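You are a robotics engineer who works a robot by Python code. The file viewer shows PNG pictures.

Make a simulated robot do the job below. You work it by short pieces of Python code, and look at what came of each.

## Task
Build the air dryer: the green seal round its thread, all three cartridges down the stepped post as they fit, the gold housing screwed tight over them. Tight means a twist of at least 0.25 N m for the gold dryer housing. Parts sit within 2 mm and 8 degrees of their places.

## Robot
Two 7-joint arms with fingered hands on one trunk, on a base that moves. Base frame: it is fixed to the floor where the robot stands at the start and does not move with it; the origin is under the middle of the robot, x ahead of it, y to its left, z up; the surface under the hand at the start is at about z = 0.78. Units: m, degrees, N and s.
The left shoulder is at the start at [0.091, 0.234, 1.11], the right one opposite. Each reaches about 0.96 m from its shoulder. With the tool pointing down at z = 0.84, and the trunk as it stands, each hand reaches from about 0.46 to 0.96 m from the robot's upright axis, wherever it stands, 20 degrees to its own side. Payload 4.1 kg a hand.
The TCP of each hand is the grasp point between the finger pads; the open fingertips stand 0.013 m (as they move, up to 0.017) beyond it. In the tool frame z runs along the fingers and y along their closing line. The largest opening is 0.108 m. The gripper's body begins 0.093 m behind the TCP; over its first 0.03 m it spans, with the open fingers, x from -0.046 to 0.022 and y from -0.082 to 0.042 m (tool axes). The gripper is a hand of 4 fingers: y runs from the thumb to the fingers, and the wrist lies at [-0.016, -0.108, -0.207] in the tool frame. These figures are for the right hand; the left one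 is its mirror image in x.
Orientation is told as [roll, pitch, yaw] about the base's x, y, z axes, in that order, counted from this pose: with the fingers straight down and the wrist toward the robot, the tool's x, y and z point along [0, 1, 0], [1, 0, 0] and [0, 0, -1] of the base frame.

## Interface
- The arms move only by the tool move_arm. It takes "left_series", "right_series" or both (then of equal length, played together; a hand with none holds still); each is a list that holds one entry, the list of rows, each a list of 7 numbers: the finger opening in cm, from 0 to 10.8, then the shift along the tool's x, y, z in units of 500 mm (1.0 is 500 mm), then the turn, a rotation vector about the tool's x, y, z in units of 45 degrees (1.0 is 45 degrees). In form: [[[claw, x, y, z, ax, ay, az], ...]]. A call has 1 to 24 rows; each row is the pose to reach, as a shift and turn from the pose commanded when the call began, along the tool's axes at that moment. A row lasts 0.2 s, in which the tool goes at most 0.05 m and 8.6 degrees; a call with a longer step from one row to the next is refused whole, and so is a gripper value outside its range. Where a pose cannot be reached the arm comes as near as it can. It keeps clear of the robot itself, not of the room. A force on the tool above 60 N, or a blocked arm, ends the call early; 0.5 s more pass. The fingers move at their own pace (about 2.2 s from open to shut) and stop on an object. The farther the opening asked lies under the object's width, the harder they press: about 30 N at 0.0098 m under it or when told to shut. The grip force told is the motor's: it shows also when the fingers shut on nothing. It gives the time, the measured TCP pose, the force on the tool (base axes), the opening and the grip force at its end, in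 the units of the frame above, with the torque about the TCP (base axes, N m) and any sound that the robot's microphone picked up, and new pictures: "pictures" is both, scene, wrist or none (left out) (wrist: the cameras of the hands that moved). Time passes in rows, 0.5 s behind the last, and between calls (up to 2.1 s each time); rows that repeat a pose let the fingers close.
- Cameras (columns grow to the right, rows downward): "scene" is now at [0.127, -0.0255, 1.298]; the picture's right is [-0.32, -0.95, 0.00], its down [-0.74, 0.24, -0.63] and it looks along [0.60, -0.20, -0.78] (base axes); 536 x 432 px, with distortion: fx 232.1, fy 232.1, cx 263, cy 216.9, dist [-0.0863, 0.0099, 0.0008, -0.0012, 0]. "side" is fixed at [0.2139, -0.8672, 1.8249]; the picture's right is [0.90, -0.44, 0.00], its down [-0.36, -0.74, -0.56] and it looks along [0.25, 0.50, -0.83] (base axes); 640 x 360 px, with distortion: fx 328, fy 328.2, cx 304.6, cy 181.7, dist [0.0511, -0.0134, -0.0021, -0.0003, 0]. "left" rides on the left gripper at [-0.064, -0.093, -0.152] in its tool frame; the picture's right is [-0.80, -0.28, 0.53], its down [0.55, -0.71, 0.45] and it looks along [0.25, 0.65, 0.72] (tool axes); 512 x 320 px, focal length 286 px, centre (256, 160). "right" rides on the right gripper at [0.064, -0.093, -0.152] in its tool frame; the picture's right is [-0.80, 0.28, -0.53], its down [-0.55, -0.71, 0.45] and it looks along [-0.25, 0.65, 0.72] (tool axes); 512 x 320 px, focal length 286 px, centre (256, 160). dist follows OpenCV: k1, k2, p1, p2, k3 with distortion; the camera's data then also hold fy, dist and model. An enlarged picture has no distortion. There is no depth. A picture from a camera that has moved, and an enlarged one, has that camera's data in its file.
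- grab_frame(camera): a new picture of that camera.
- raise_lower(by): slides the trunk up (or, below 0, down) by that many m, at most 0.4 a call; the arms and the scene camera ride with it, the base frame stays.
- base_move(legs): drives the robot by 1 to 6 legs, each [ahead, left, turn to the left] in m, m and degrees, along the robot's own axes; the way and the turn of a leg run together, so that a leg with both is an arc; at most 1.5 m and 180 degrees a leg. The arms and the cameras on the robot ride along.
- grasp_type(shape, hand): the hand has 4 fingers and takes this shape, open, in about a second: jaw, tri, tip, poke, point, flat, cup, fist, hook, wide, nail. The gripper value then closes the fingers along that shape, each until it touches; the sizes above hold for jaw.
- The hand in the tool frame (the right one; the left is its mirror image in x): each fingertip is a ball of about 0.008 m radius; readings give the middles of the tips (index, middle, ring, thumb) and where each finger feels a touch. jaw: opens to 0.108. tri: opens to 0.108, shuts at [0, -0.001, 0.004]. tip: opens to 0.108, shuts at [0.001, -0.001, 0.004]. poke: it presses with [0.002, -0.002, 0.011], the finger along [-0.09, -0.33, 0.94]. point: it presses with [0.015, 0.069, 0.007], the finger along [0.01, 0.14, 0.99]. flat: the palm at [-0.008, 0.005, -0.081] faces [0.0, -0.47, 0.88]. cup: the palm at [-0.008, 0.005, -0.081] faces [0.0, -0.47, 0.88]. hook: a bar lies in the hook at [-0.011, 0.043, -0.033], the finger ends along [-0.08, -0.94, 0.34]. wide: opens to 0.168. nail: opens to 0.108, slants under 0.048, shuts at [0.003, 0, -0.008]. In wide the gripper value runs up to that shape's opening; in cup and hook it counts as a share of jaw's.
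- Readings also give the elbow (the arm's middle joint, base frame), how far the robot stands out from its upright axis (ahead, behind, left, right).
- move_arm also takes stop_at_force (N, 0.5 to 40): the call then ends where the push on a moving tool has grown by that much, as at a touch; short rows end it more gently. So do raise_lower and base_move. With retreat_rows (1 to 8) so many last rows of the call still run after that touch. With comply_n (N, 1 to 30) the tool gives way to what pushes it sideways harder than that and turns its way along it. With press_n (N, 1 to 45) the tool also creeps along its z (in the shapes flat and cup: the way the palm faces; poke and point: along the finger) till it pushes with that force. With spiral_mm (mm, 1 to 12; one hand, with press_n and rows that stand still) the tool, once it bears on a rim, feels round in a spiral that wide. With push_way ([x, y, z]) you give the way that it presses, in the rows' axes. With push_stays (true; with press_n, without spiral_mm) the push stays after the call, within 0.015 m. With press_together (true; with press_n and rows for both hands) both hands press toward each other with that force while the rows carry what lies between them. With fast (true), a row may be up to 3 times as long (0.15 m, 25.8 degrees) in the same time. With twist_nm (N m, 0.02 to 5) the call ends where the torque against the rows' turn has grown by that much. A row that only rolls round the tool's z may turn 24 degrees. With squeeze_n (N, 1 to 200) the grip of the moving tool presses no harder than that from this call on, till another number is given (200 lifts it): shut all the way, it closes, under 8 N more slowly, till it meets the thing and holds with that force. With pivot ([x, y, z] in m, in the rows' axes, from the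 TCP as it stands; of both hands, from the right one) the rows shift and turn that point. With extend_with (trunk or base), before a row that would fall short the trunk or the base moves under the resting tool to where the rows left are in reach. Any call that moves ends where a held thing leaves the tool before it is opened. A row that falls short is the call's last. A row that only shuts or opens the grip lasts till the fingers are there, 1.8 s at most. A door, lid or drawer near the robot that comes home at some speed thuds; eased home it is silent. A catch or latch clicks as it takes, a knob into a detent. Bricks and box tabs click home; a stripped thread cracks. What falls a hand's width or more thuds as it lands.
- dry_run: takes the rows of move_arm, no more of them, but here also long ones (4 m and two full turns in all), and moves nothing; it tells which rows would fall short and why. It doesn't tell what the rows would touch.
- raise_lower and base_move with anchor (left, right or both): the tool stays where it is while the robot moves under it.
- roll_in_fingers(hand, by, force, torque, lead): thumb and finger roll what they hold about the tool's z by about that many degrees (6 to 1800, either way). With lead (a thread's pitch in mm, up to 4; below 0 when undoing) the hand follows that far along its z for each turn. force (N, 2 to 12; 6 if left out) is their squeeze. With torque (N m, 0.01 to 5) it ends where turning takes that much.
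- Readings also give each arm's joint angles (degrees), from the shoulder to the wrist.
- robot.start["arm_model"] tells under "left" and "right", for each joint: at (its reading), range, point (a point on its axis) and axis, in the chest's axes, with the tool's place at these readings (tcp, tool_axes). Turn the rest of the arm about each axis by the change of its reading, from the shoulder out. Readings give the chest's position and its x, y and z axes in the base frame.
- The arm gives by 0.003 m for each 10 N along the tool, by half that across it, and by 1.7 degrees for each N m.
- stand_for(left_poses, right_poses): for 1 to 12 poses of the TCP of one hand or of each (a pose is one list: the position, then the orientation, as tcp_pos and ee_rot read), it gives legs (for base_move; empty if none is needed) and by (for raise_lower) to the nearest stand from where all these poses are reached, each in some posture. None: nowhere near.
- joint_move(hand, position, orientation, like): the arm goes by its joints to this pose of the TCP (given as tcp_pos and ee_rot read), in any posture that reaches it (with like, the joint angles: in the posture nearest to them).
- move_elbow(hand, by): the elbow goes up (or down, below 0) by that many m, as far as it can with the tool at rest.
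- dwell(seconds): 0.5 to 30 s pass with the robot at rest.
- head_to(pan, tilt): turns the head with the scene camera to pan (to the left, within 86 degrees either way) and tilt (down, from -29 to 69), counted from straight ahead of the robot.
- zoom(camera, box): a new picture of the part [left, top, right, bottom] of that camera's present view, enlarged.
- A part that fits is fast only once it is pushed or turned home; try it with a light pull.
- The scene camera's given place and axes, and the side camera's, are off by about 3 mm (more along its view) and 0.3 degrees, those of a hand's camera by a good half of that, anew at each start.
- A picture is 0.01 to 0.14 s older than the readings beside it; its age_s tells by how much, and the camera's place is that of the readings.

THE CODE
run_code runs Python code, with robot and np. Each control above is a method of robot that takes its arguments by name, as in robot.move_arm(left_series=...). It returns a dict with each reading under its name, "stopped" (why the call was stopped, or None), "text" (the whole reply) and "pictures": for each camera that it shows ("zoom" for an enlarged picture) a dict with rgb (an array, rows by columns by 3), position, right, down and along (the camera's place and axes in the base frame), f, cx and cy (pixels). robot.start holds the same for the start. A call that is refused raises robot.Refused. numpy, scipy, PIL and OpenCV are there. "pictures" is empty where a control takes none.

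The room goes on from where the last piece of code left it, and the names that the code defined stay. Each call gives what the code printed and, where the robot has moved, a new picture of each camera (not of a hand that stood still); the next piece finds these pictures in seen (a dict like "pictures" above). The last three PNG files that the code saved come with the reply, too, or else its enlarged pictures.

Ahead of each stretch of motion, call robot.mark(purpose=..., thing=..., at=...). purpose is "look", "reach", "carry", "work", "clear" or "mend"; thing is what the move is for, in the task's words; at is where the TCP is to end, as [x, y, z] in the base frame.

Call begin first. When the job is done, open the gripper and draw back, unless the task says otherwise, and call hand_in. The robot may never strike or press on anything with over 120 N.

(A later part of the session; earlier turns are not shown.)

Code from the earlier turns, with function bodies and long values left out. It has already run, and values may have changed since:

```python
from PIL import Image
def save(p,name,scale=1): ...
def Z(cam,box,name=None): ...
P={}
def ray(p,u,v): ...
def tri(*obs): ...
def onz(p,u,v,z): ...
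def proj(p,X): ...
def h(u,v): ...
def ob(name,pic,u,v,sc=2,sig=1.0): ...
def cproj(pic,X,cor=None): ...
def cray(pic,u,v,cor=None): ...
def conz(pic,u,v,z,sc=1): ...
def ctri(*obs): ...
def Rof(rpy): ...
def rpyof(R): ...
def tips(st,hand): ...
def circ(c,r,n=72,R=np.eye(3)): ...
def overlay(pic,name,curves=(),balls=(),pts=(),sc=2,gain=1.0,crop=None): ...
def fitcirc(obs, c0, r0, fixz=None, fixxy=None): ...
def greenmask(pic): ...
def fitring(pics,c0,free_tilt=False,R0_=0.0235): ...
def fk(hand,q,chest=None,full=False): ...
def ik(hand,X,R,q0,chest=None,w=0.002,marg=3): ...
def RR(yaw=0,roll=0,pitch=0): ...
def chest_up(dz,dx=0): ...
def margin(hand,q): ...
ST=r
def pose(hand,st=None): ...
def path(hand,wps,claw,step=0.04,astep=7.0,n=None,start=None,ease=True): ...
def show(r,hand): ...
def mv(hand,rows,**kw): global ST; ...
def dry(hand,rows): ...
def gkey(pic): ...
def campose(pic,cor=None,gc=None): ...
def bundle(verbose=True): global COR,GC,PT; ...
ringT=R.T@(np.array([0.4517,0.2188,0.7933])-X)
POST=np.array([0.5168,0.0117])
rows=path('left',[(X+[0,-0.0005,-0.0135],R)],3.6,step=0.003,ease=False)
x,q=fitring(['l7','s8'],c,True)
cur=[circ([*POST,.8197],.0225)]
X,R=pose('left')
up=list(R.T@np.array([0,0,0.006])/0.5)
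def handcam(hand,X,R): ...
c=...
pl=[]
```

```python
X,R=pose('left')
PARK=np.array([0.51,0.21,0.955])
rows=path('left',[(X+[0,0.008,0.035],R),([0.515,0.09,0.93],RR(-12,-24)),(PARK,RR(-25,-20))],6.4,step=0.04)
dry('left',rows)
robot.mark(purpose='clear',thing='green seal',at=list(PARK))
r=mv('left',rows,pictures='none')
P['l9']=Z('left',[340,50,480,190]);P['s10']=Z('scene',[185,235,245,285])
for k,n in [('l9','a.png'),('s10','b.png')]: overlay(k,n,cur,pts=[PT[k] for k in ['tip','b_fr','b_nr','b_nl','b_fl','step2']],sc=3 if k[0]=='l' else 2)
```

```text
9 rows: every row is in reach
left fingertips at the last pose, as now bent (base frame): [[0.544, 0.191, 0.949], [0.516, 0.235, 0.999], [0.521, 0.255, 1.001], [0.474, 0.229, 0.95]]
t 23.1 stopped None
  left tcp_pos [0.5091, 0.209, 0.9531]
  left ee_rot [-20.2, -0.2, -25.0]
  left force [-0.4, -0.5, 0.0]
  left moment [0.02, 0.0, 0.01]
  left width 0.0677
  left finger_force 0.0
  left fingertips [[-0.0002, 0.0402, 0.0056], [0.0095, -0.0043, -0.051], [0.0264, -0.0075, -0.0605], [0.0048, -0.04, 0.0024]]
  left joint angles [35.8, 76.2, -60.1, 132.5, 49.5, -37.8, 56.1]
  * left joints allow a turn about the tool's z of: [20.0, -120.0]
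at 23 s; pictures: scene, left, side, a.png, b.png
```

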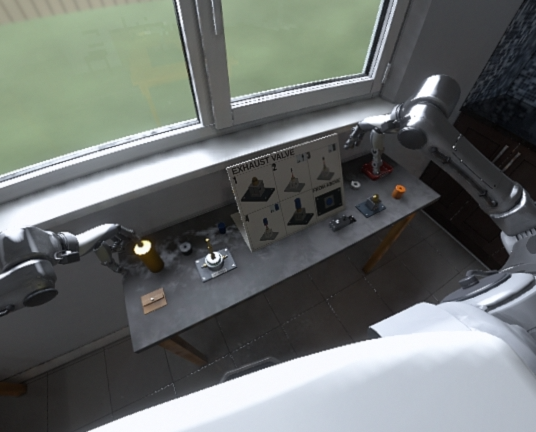

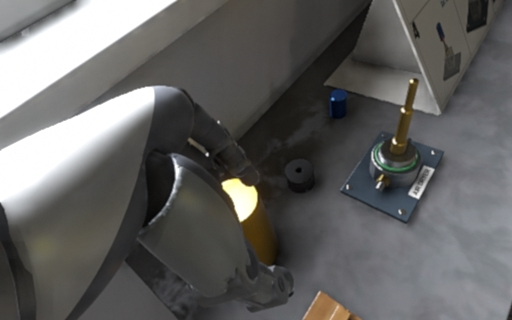

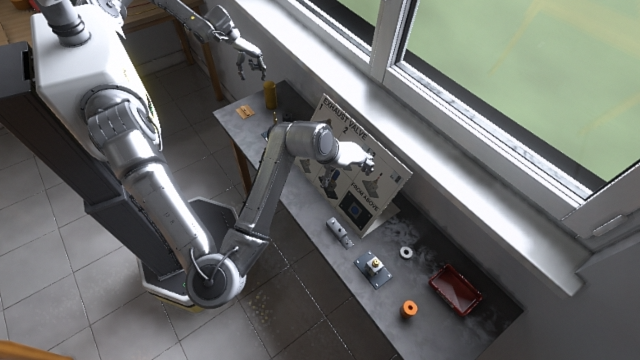

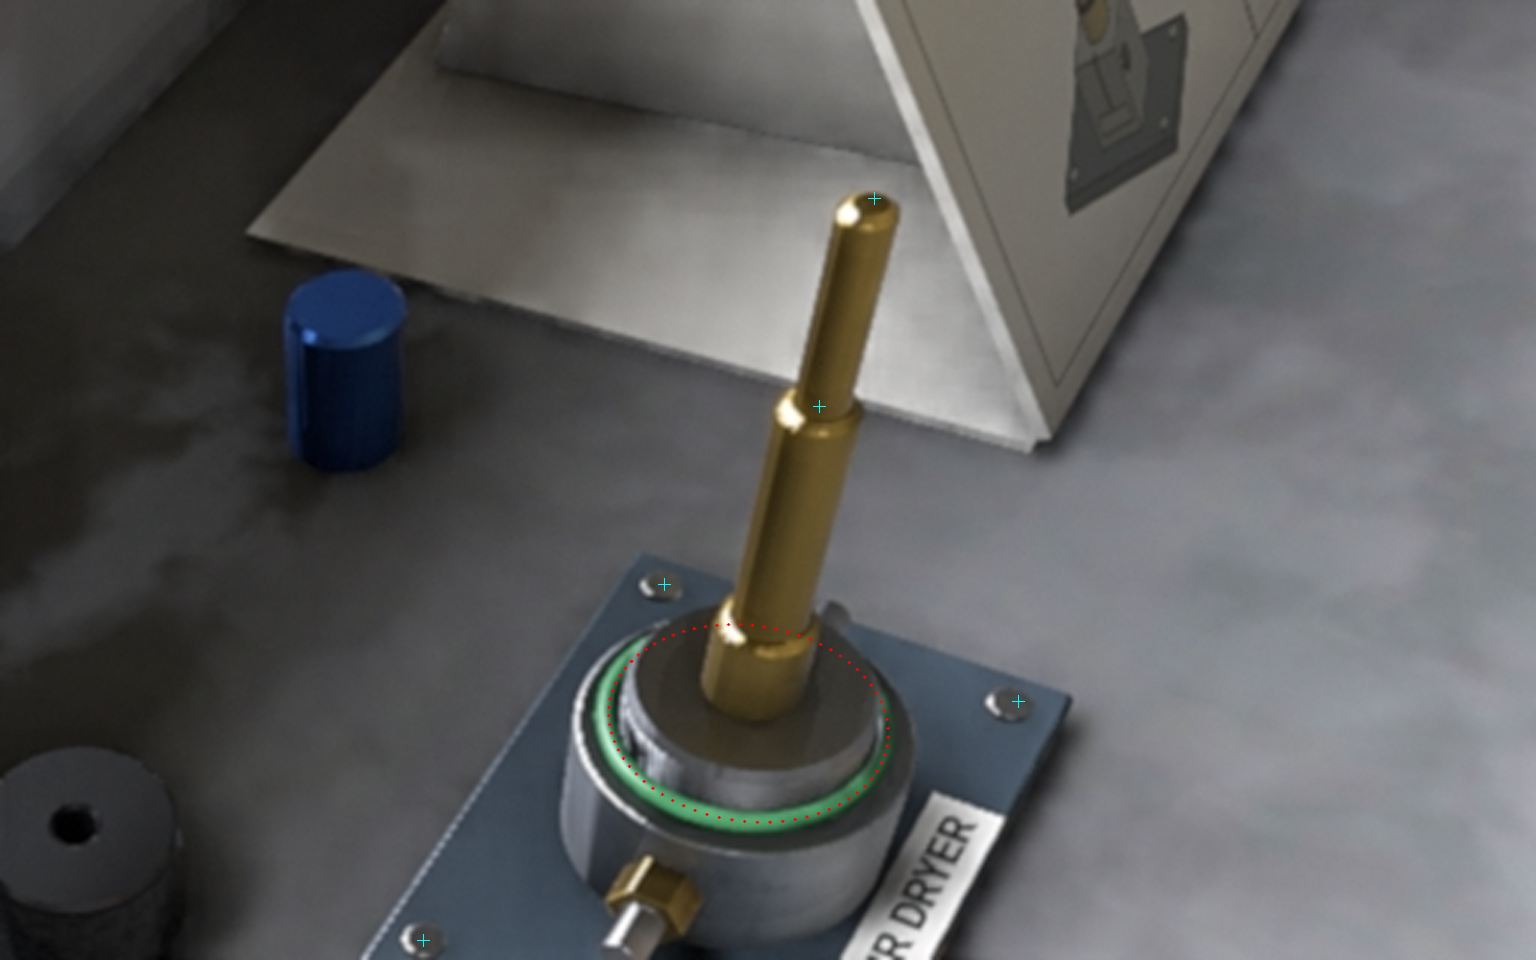

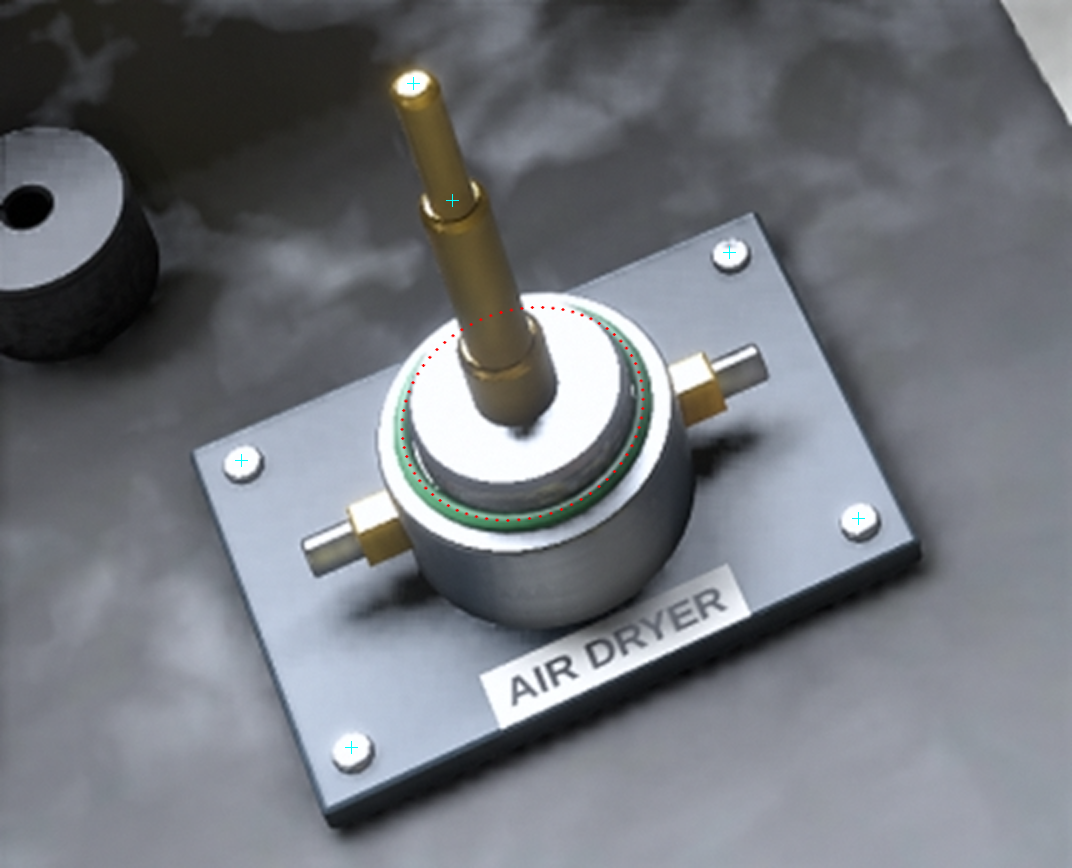

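```python
for n,o in {'tip':('l9',870,200,3),'b_fr':('l9',661,585,3),'b_nr':('l9',1009,702,3),'b_fl':('l9',422,939,3),'blue':('l9',346,306,3),'black':('l9',75,824,3),'step2':('l9',818,406,3,2)}.items(): ob(n,*o)
ob('tip','l6',0,0) if False else None
bundle(['tip','step2','black','gold','white','orange','b_nr','b_fr','b_nl','b_fl'])
print('bolt mean',np.mean([PT[k] for k in ['b_nr','b_fr','b_nl','b_fl']],0))
RW=RR(-15)
W=PT['white'].copy()
rowsW=path('right',[([0.60,-0.60,0.99],RR(-10)),([0.675,-0.638,0.885],RW),([W[0],W[1],0.835],RW)],(10.8,6.6),step=0.042)
dry('right',rowsW)
```

```text
[[-0.33  0.46 -4.67 -0.01  0.05 -0.08]
 [ 0.34  0.8   3.96  0.07  0.02 -0.01]
 [-0.22 -0.86 -1.66 -0.08  0.15 -0.22]
 [ 0.75  0.23 -0.46 -0.01  0.08 -0.04]]
l [0.359 0.214 0.962] [ 0.16 -0.09 -0.03  0.01  0.   -0.02]
l [0.36  0.213 0.99 ] [-0.53 -0.62  0.43  0.06 -0.05 -0.02]
l [0.422 0.242 1.117] [-0.02  0.02 -0.29  0.    0.03  0.01]
l [0.426 0.026 1.119] [ 0.01  0.84 -0.04 -0.06 -0.03  0.03]
l [0.454 0.069 1.262] [ 0.31 -0.29 -0.16 -0.03  0.1  -0.06]
r [ 0.442 -0.386  1.248] [ 0.16  0.05 -0.03 -0.    0.02 -0.01]
s [ 0.127 -0.026  1.298] [ 0.07 -0.08 -0.18 -0.    0.01 -0.02]
s [ 0.127 -0.026  1.476] [-0.09  0.12  0.07  0.    0.    0.01]
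tip [0.5167 0.0116 0.9317] [0.9 0.7 1.1] [('s_post6', [-0.4, -0.2]), ('l_post6', [-0.2, -0.5]), ('d_ring6', [-0.5, 0.3]), ('s2_post', [-0.0, 0.4]), ('l5', [0.5, 0.5]), ('l9', [0.1, -0.2])]
black [0.6006 0.0975 0.8073] [1.  0.8 1.2] [('s_post6', [-0.5, -0.4]), ('d_ring6', [0.2, 0.2]), ('l_gold6', [0.7, 0.5]), ('s2_post', [0.4, 0.1]), ('l2_far', [-0.2, -0.4]), ('l9', [-0.5, 0.2])]
b_fl [0.5419 0.0673 0.7887] [1.  0.8 1.3] [('s_post6', [-0.2, 0.3]), ('l_post6', [0.1, -0.2]), ('s2_post', [-0.0, -0.0]), ('l2_far', [0.4, -0.3]), ('l9', [-0.2, 0.1])]
b_nl [0.4758 0.0566 0.7885] [0.9 0.8 1.2] [('s_post6', [-0.0, -0.1]), ('d_gold6', [0.8, 0.4]), ('l_post', [0.0, 0.8]), ('s2_post', [-0.0, -0.2]), ('l2_far', [-0.2, -0.5])]
b_fr [ 0.558  -0.0335  0.7887] [1.1 0.8 1.5] [('s_post6', [0.0, 0.2]), ('l_post', [-0.1, -0.2]), ('s2_post', [0.0, -0.2]), ('l5', [-0.1, 0.3]), ('l9', [0.1, -0.2])]
gold [0.5735 0.205  0.8976] [1.1 1.1 1.5] [('s_gold', [-0.2, -0.3]), ('d_gold6', [-0.2, 0.2]), ('l_gold6', [-0.5, -0.1]), ('s2_ring', [0.1, 0.0])]
white [ 0.6958 -0.6405  0.8002] [1.9 1.8 2.1] [('s_right6', [0.0, 0.0]), ('d_right6', [0.0, -0.0])]
orange [ 0.5918 -0.7895  0.8285] [2.  2.1 2.2] [('s_right6', [0.0, 0.0]), ('d_or6', [0.0, -0.0])]
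b_nr [ 0.4918 -0.0441  0.7889] [1.  0.8 1.4] [('l5', [-0.7, -0.1]), ('s_post6', [0.3, -0.1]), ('s2_post', [0.0, -0.1]), ('l9', [0.4, 0.2])]
step2 [0.5171 0.0116 0.8941] [0.9 0.8 1.2] [('s_post6', [0.9, -0.2]), ('l_post6', [0.1, 0.5]), ('d_ring6', [0.6, -0.5]), ('s2_post', [-0.4, 0.1]), ('l9', [-0.6, 0.1])]
bolt mean [0.51686144 0.01158698 0.78868178]
12 rows: every row is in reach
right fingertips at the last pose, as now bent (base frame): [[0.755, -0.648, 0.832], [0.751, -0.666, 0.832], [0.747, -0.684, 0.836], [0.633, -0.632, 0.834]]
at 23 s; pictures: scene, side
```

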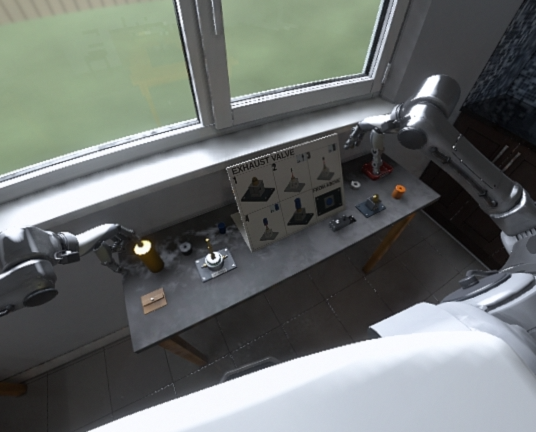

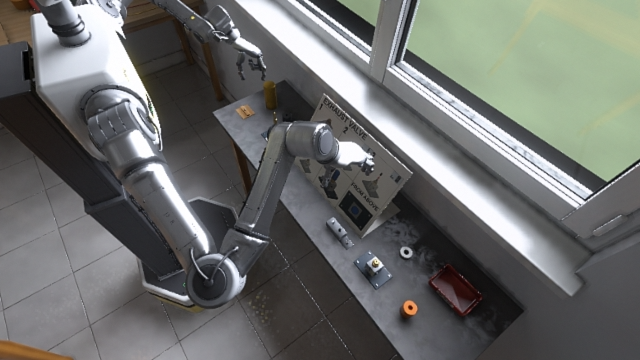

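```python
robot.mark(purpose='reach',thing='white cartridge',at=[0.696,-0.640,0.797])
ST=robot.grasp_type(shape='tri',hand='right');print(ST['right_fingertips'])
rowsW=path('right',[([0.60,-0.60,0.99],RR(-10)),([0.675,-0.638,0.885],RW),([W[0],W[1],0.83],RW)],(10.6,6.4),step=0.042)
r=mv('right',rowsW,pictures='none')
P['r2']=Z('right',[150,150,330,315]);P['d6']=Z('side',[365,215,445,290]);P['s11']=Z('scene',[330,155,410,215])
for k,n in [('r2','a.png'),('d6','b.png'),('s11','c.png')]: overlay(k,n,[circ(W-[0,0,.001],.02)],balls=[(t,0.008) for t in tips(ST,'right')[[0,1,3]]],pts=[PT[k] for k in ['white','noz','vb1','vb2','vb3','orange']],sc=3 if k[0]=='r' else 2)
```

```text
[[0.0097, 0.0605, 0.0033], [-0.0103, 0.062, 0.0043], [-0.027, -0.0075, -0.054], [-0.0067, -0.0615, 0.0009]]
t 26.9 stopped None
  right tcp_pos [0.6944, -0.6412, 0.8296]
  right ee_rot [-0.1, 0.1, -14.9]
  right force [-0.4, 0.2, -1.4]
  right moment [0.02, 0.01, -0.03]
  right width 0.0635
  right finger_force 0.1
  right fingertips [[0.0096, 0.039, 0.005], [-0.0086, 0.0397, 0.0039], [-0.0274, -0.0081, -0.0598], [-0.0042, -0.0405, 0.003]]
  right joint angles [28.7, 48.9, -15.0, 59.1, 45.0, -50.1, 11.6]
  * right joints allow a turn about the tool's z of: [80.0, -30.0]
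at 27 s; pictures: scene, right, side, a.png, b.png, c.png
```

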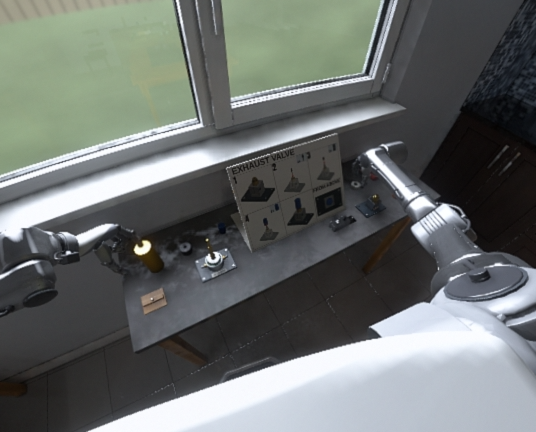

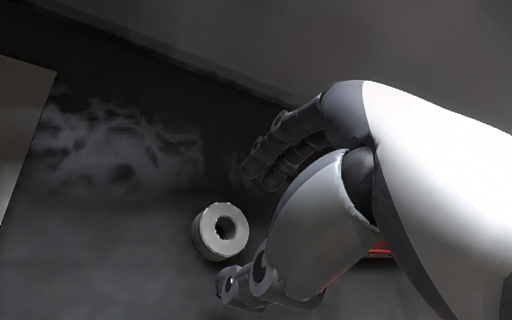

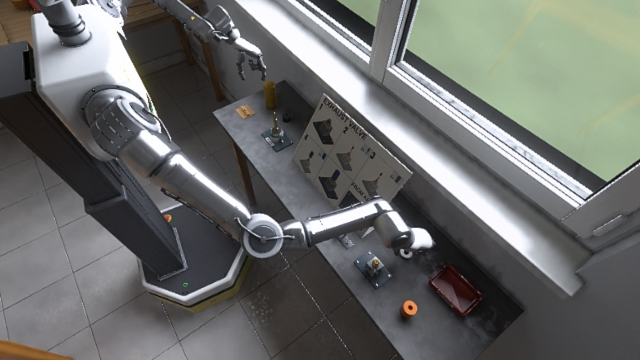

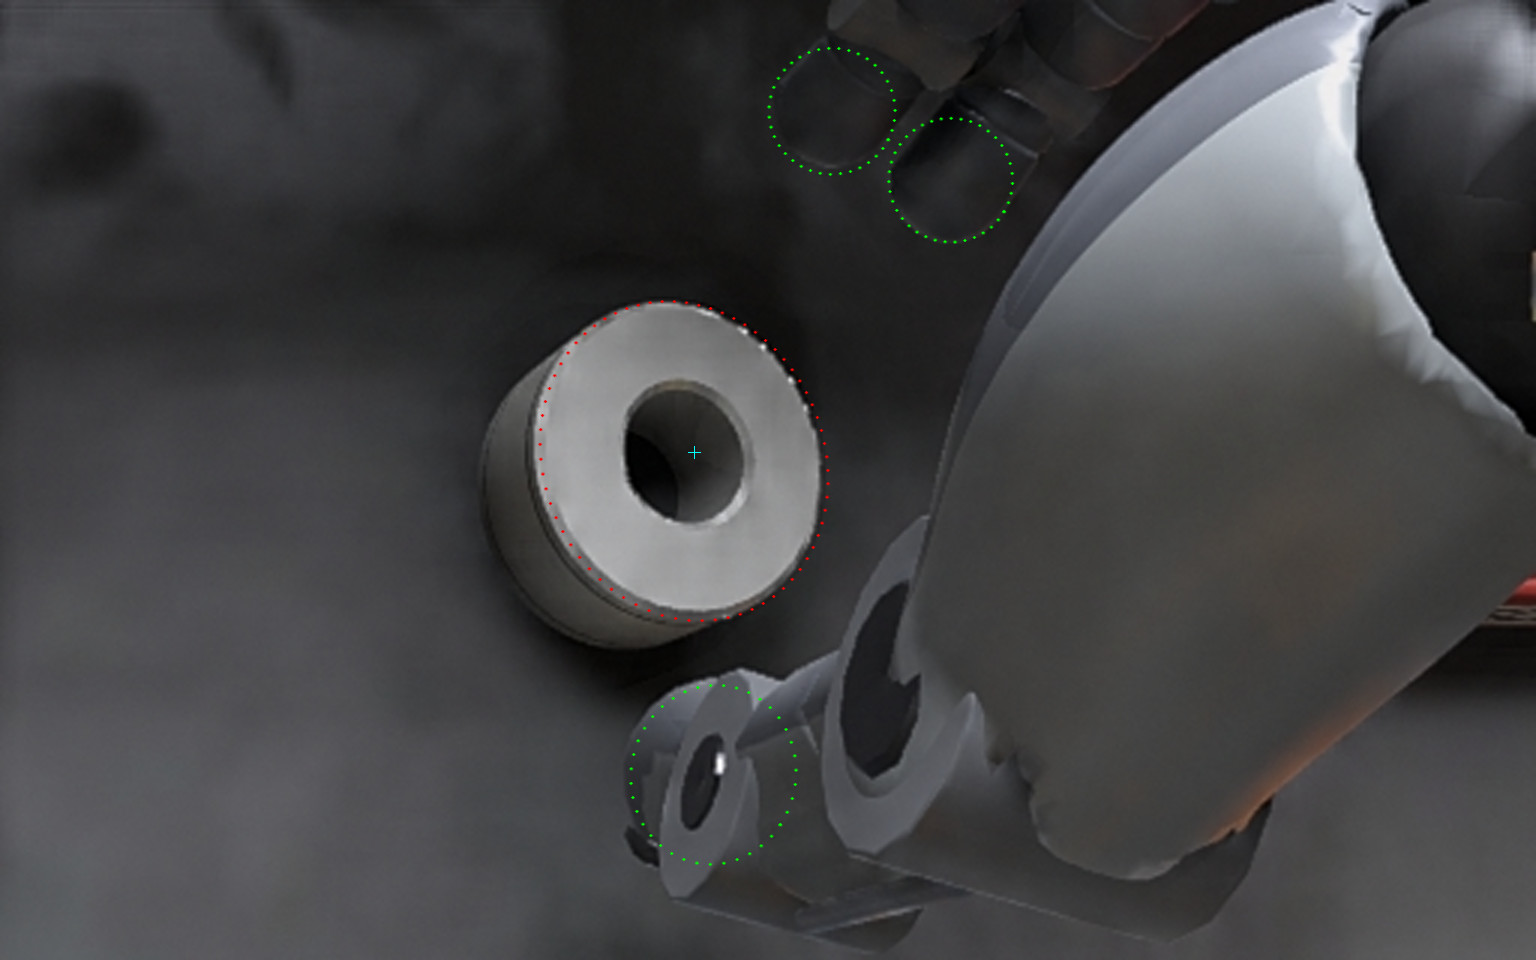

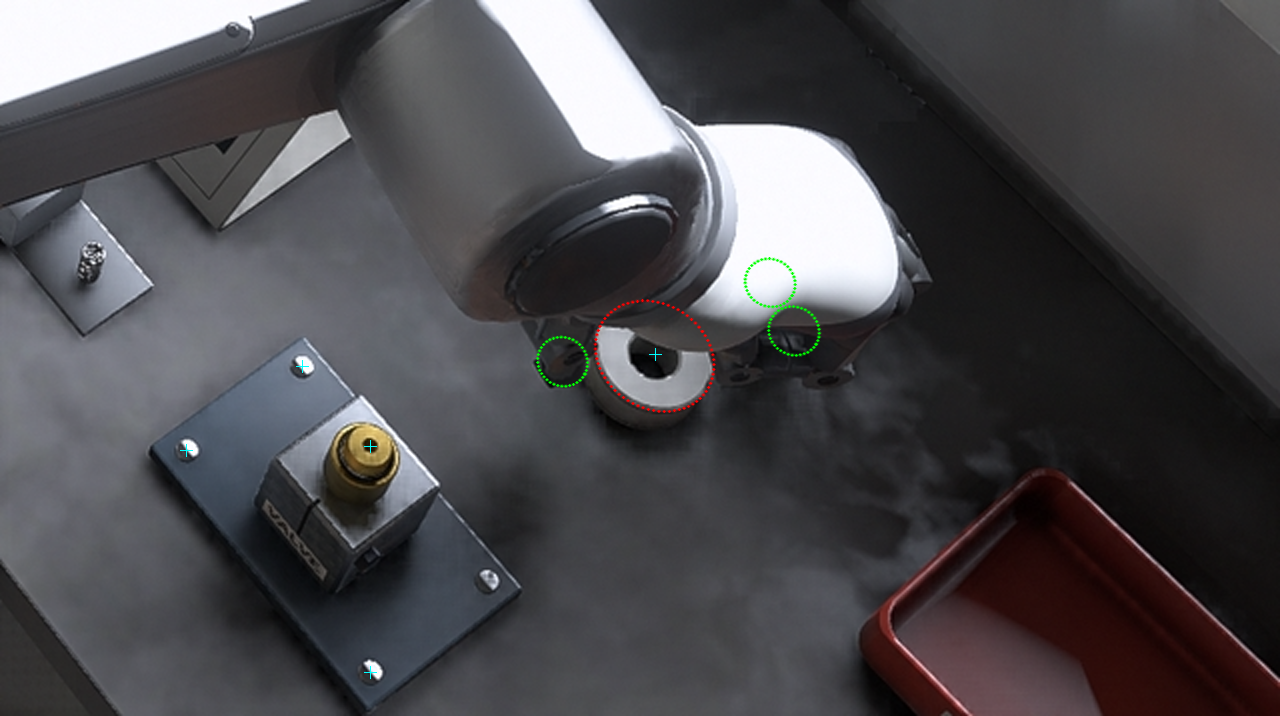

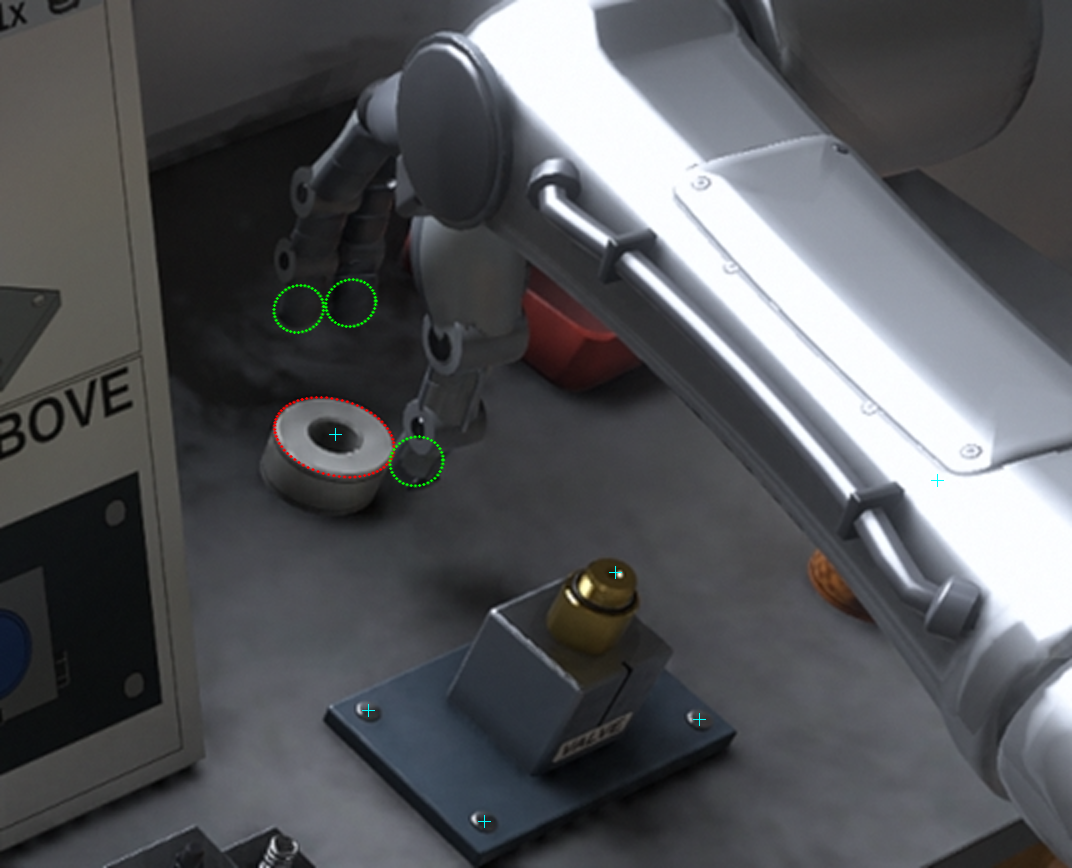

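```python
P['d7']=Z('side',[245,105,310,155])
ob('white','r2',687,453,3)
X,R=pose('right')
T=np.array([0.696,-0.6400,0.7965])
rows=path('right',[(T,RW)],(6.4,5.8),step=0.014)
r=mv('right',rows,pictures='none')
r=mv('right',[[2.8,0,0,0,0,0,0]]*2,squeeze_n=12,pictures='none')
P['r3']=Z('right',[170,150,330,300]);P['s12']=Z('scene',[330,155,390,205])
for k,n in [('r3','a.png'),('s12','c.png')]: overlay(k,n,[circ(W-[0,0,.001],.02)],pts=[PT[k] for k in ['white']],sc=3 if k[0]=='r' else 2,gain=1.3)
overlay('d7','b.png',cur,pts=[PT[k] for k in ['tip','b_fr','b_nr','b_nl','b_fl','step2']])
```

```text
t 29.1 stopped None
  right tcp_pos [0.6961, -0.6397, 0.7968]
  right ee_rot [-0.2, 0.1, -15.0]
  right force [-0.4, -0.4, 0.4]
  right moment [0.0, 0.04, -0.01]
  right width 0.0585
  right finger_force 0.0
  right fingertips [[0.0091, 0.0369, 0.0061], [-0.0094, 0.0374, 0.0039], [-0.0266, -0.0082, -0.0588], [-0.0032, -0.0367, 0.0026]]
  right joint angles [29.7, 46.4, -16.0, 53.4, 45.0, -46.0, 9.2]
  * right joints allow a turn about the tool's z of: [70.0, -20.0]
t 30.8 stopped None
  right tcp_pos [0.6961, -0.6396, 0.7967]
  right ee_rot [-0.1, 0.1, -14.9]
  right force [0.2, -0.5, 0.2]
  right moment [-0.02, -0.04, 0.03]
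  right width 0.0319
  right finger_force 11.7
  right fingertips [[0.0105, 0.0235, 0.0042], [-0.0094, 0.0232, 0.0038], [-0.0268, -0.0078, -0.0664], [-0.0022, -0.0263, 0.0031]]
  right joint angles [29.7, 46.4, -16.0, 53.4, 45.1, -46.0, 9.2]
  * left_mean force: [-0.09, 0.09, -0.07]
  * right_mean force: [-0.16, 0.01, 0.04]
  * right_touch: [[0.0064, 0.0187, 0.0041], [-0.0081, 0.0178, 0.004], -, [-0.0004, -0.0201, 0.0036]]
  * right joints allow a turn about the tool's z of: [70.0, -20.0]
at 31 s; pictures: scene, right, side, a.png, c.png, b.png
```

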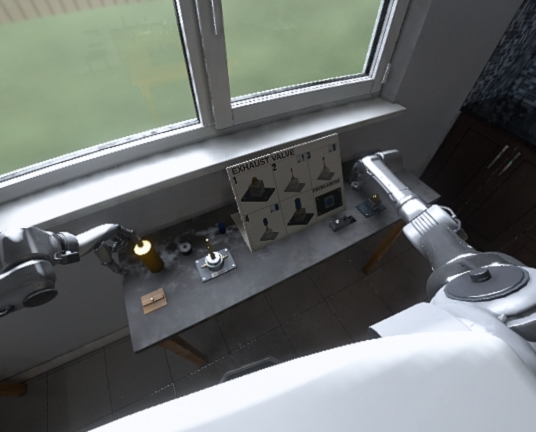

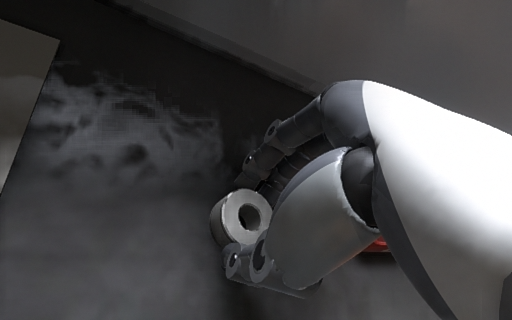

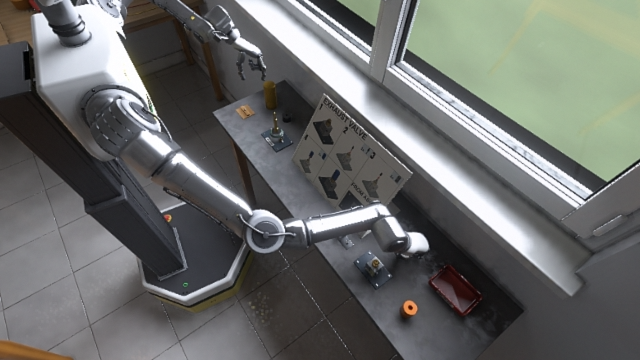

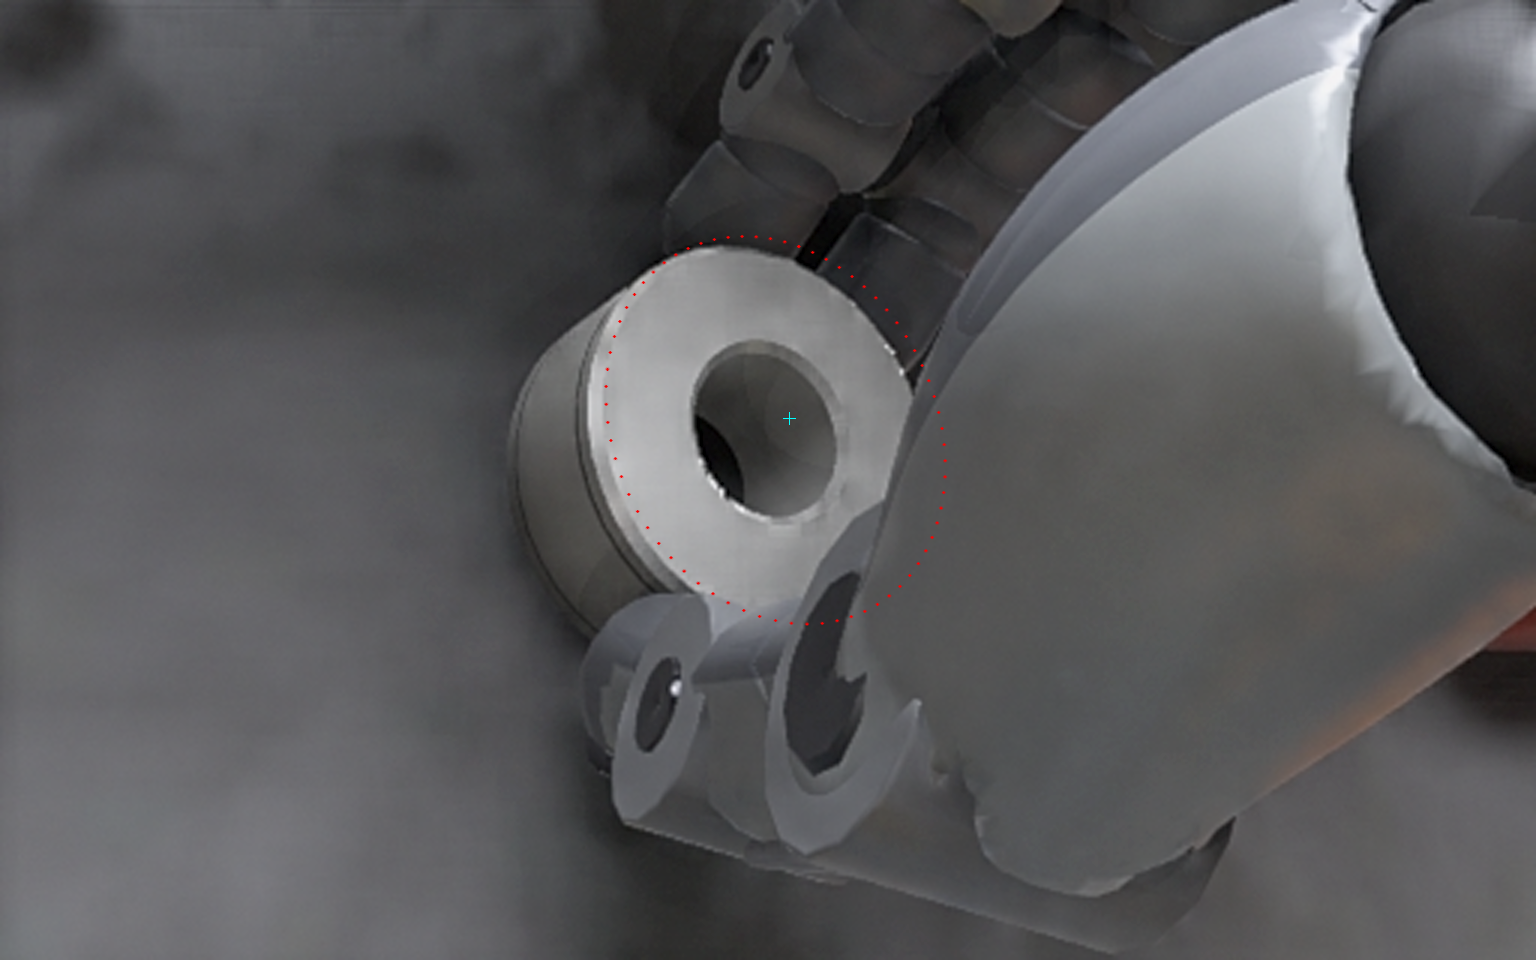

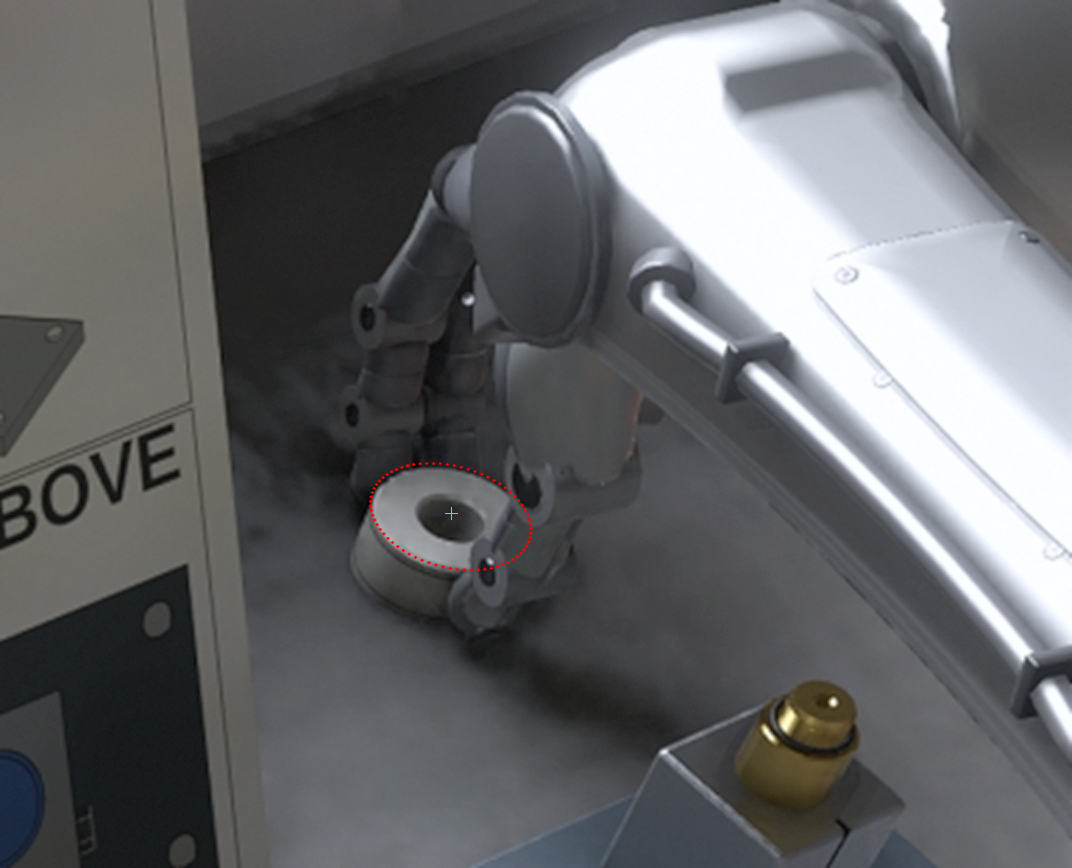

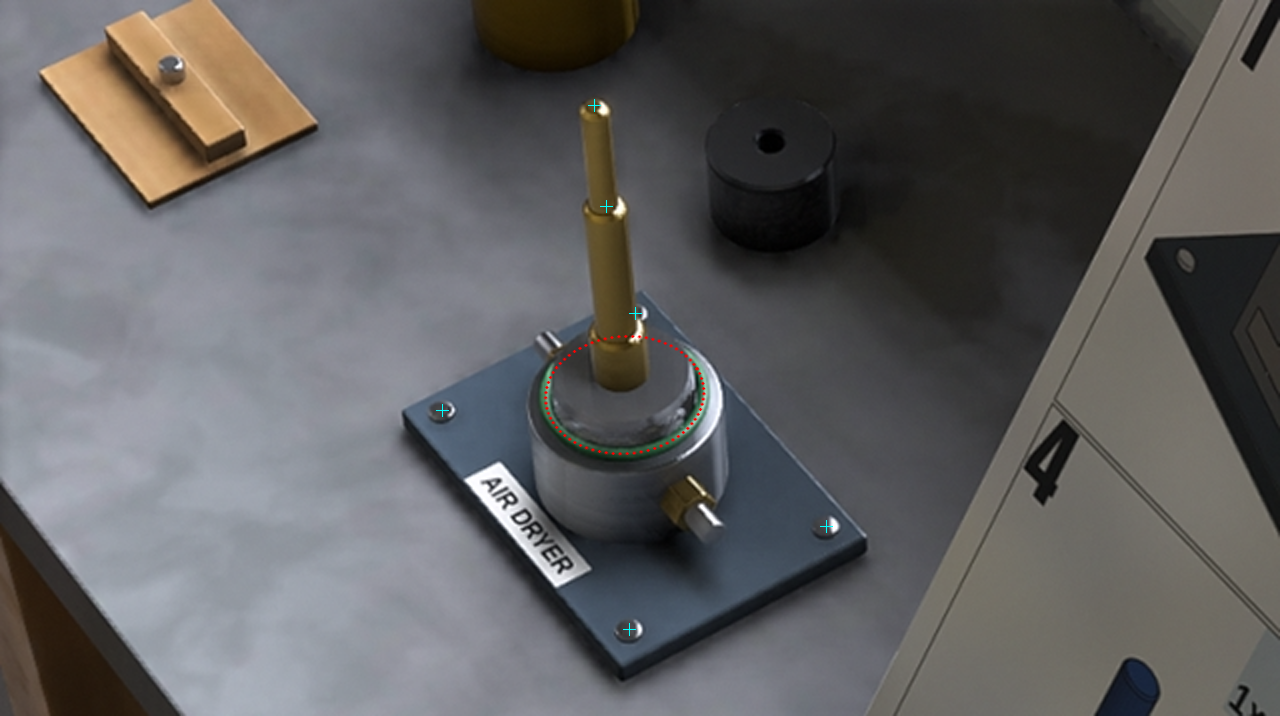

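```python
POST=np.array([0.5169,0.0116])
X,R=pose('right')
RPR=RR(20)
offW=np.array([0.0005,-0.001,0.0167])
T=np.r_[POST,0.9385]-RPR@offW
rows=path('right',[(X+[-0.004,0,0.04],R),([0.635,-0.60,0.915],RR(-12)),([0.555,-0.42,0.965],RR(-3)),([0.53,-0.15,0.975],RR(12)),(T+[0,-0.03,0.012],RPR),(T,RPR)],2.8,step=0.046)
dry('right',rows)
robot.mark(purpose='carry',thing='white cartridge',at=[0.517,0.012,0.85])
r=mv('right',rows,pictures='none')
def views(tag,curves,rbox=[170,150,330,300],lbox=[370,30,470,150],sbox=[180,205,250,280],dbox=[250,85,310,150],hand='r',pts=('tip',),which='hld'):
    out=[]
    P['r'+tag]=Z('right',rbox);P['l'+tag]=Z('left',lbox);P['s'+tag]=Z('scene',sbox);P['d'+tag]=Z('side',dbox)
    draw(tag,curves,pts)
def draw(tag,curves,pts=('tip',),gain=1.2):
    for k in 'rlsd': overlay(k+tag,'t_%s.png'%k,curves,pts=[PT[q] for q in pts],sc=2,gain=gain)
    ims={k:Image.open('t_%s.png'%k).copy() for k in 'rlsd'}
    import os
    for k in 'rlsd': os.remove('t_%s.png'%k)
    a=Image.new('RGB',(1024,1280));a.paste(ims['r'],(0,0));a.paste(ims['l'],(0,640));a.save('a.png');ims['s'].save('b.png');ims['d'].save('c.png')
def cyl(hand,off,H,r=0.02,bore=None):
    X,R=pose(hand);b=X+R@off;t=X+R@(off-[0,0,H]);c=[circ(b,r,R=R),circ(t,r,R=R)]
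    if bore: c.append(circ(t,bore,30,R=R))
    print('bottom',b.round(4),'top',t.round(4));return c
views('w1',cyl('right',offW,0.02,bore=0.0085))
```

```text
20 rows: every row is in reach
right fingertips at the last pose, as now bent (base frame): [[0.537, 0.029, 0.953], [0.544, 0.011, 0.953], [0.521, -0.016, 1.023], [0.495, 0.001, 0.953]]
t 35.3 stopped None
  right tcp_pos [0.519, 0.0135, 0.9568]
  right ee_rot [-0.1, -0.1, 19.7]
  right force [-0.7, -0.4, -0.5]
  right moment [0.0, -0.02, 0.01]
  right width 0.0322
  right finger_force 12.1
  right fingertips [[0.0102, 0.0215, 0.0035], [-0.0094, 0.0232, 0.0038], [-0.0266, -0.0046, -0.0714], [-0.0022, -0.0263, 0.0031]]
  right joint angles [36.1, 18.7, -54.2, 125.3, 13.3, -100.9, 53.8]
  * right_touch: [[0.0064, 0.0175, 0.0043], [-0.0073, 0.0186, 0.0044], -, [-0.0017, -0.0198, 0.0028]]
  * right joints allow a turn about the tool's z of: [20.0, -250.0]
bottom [0.5179 0.0136 0.9401] top [0.5179 0.0136 0.9601]
at 35 s; pictures: scene, right, side, a.png, b.png, c.png
```

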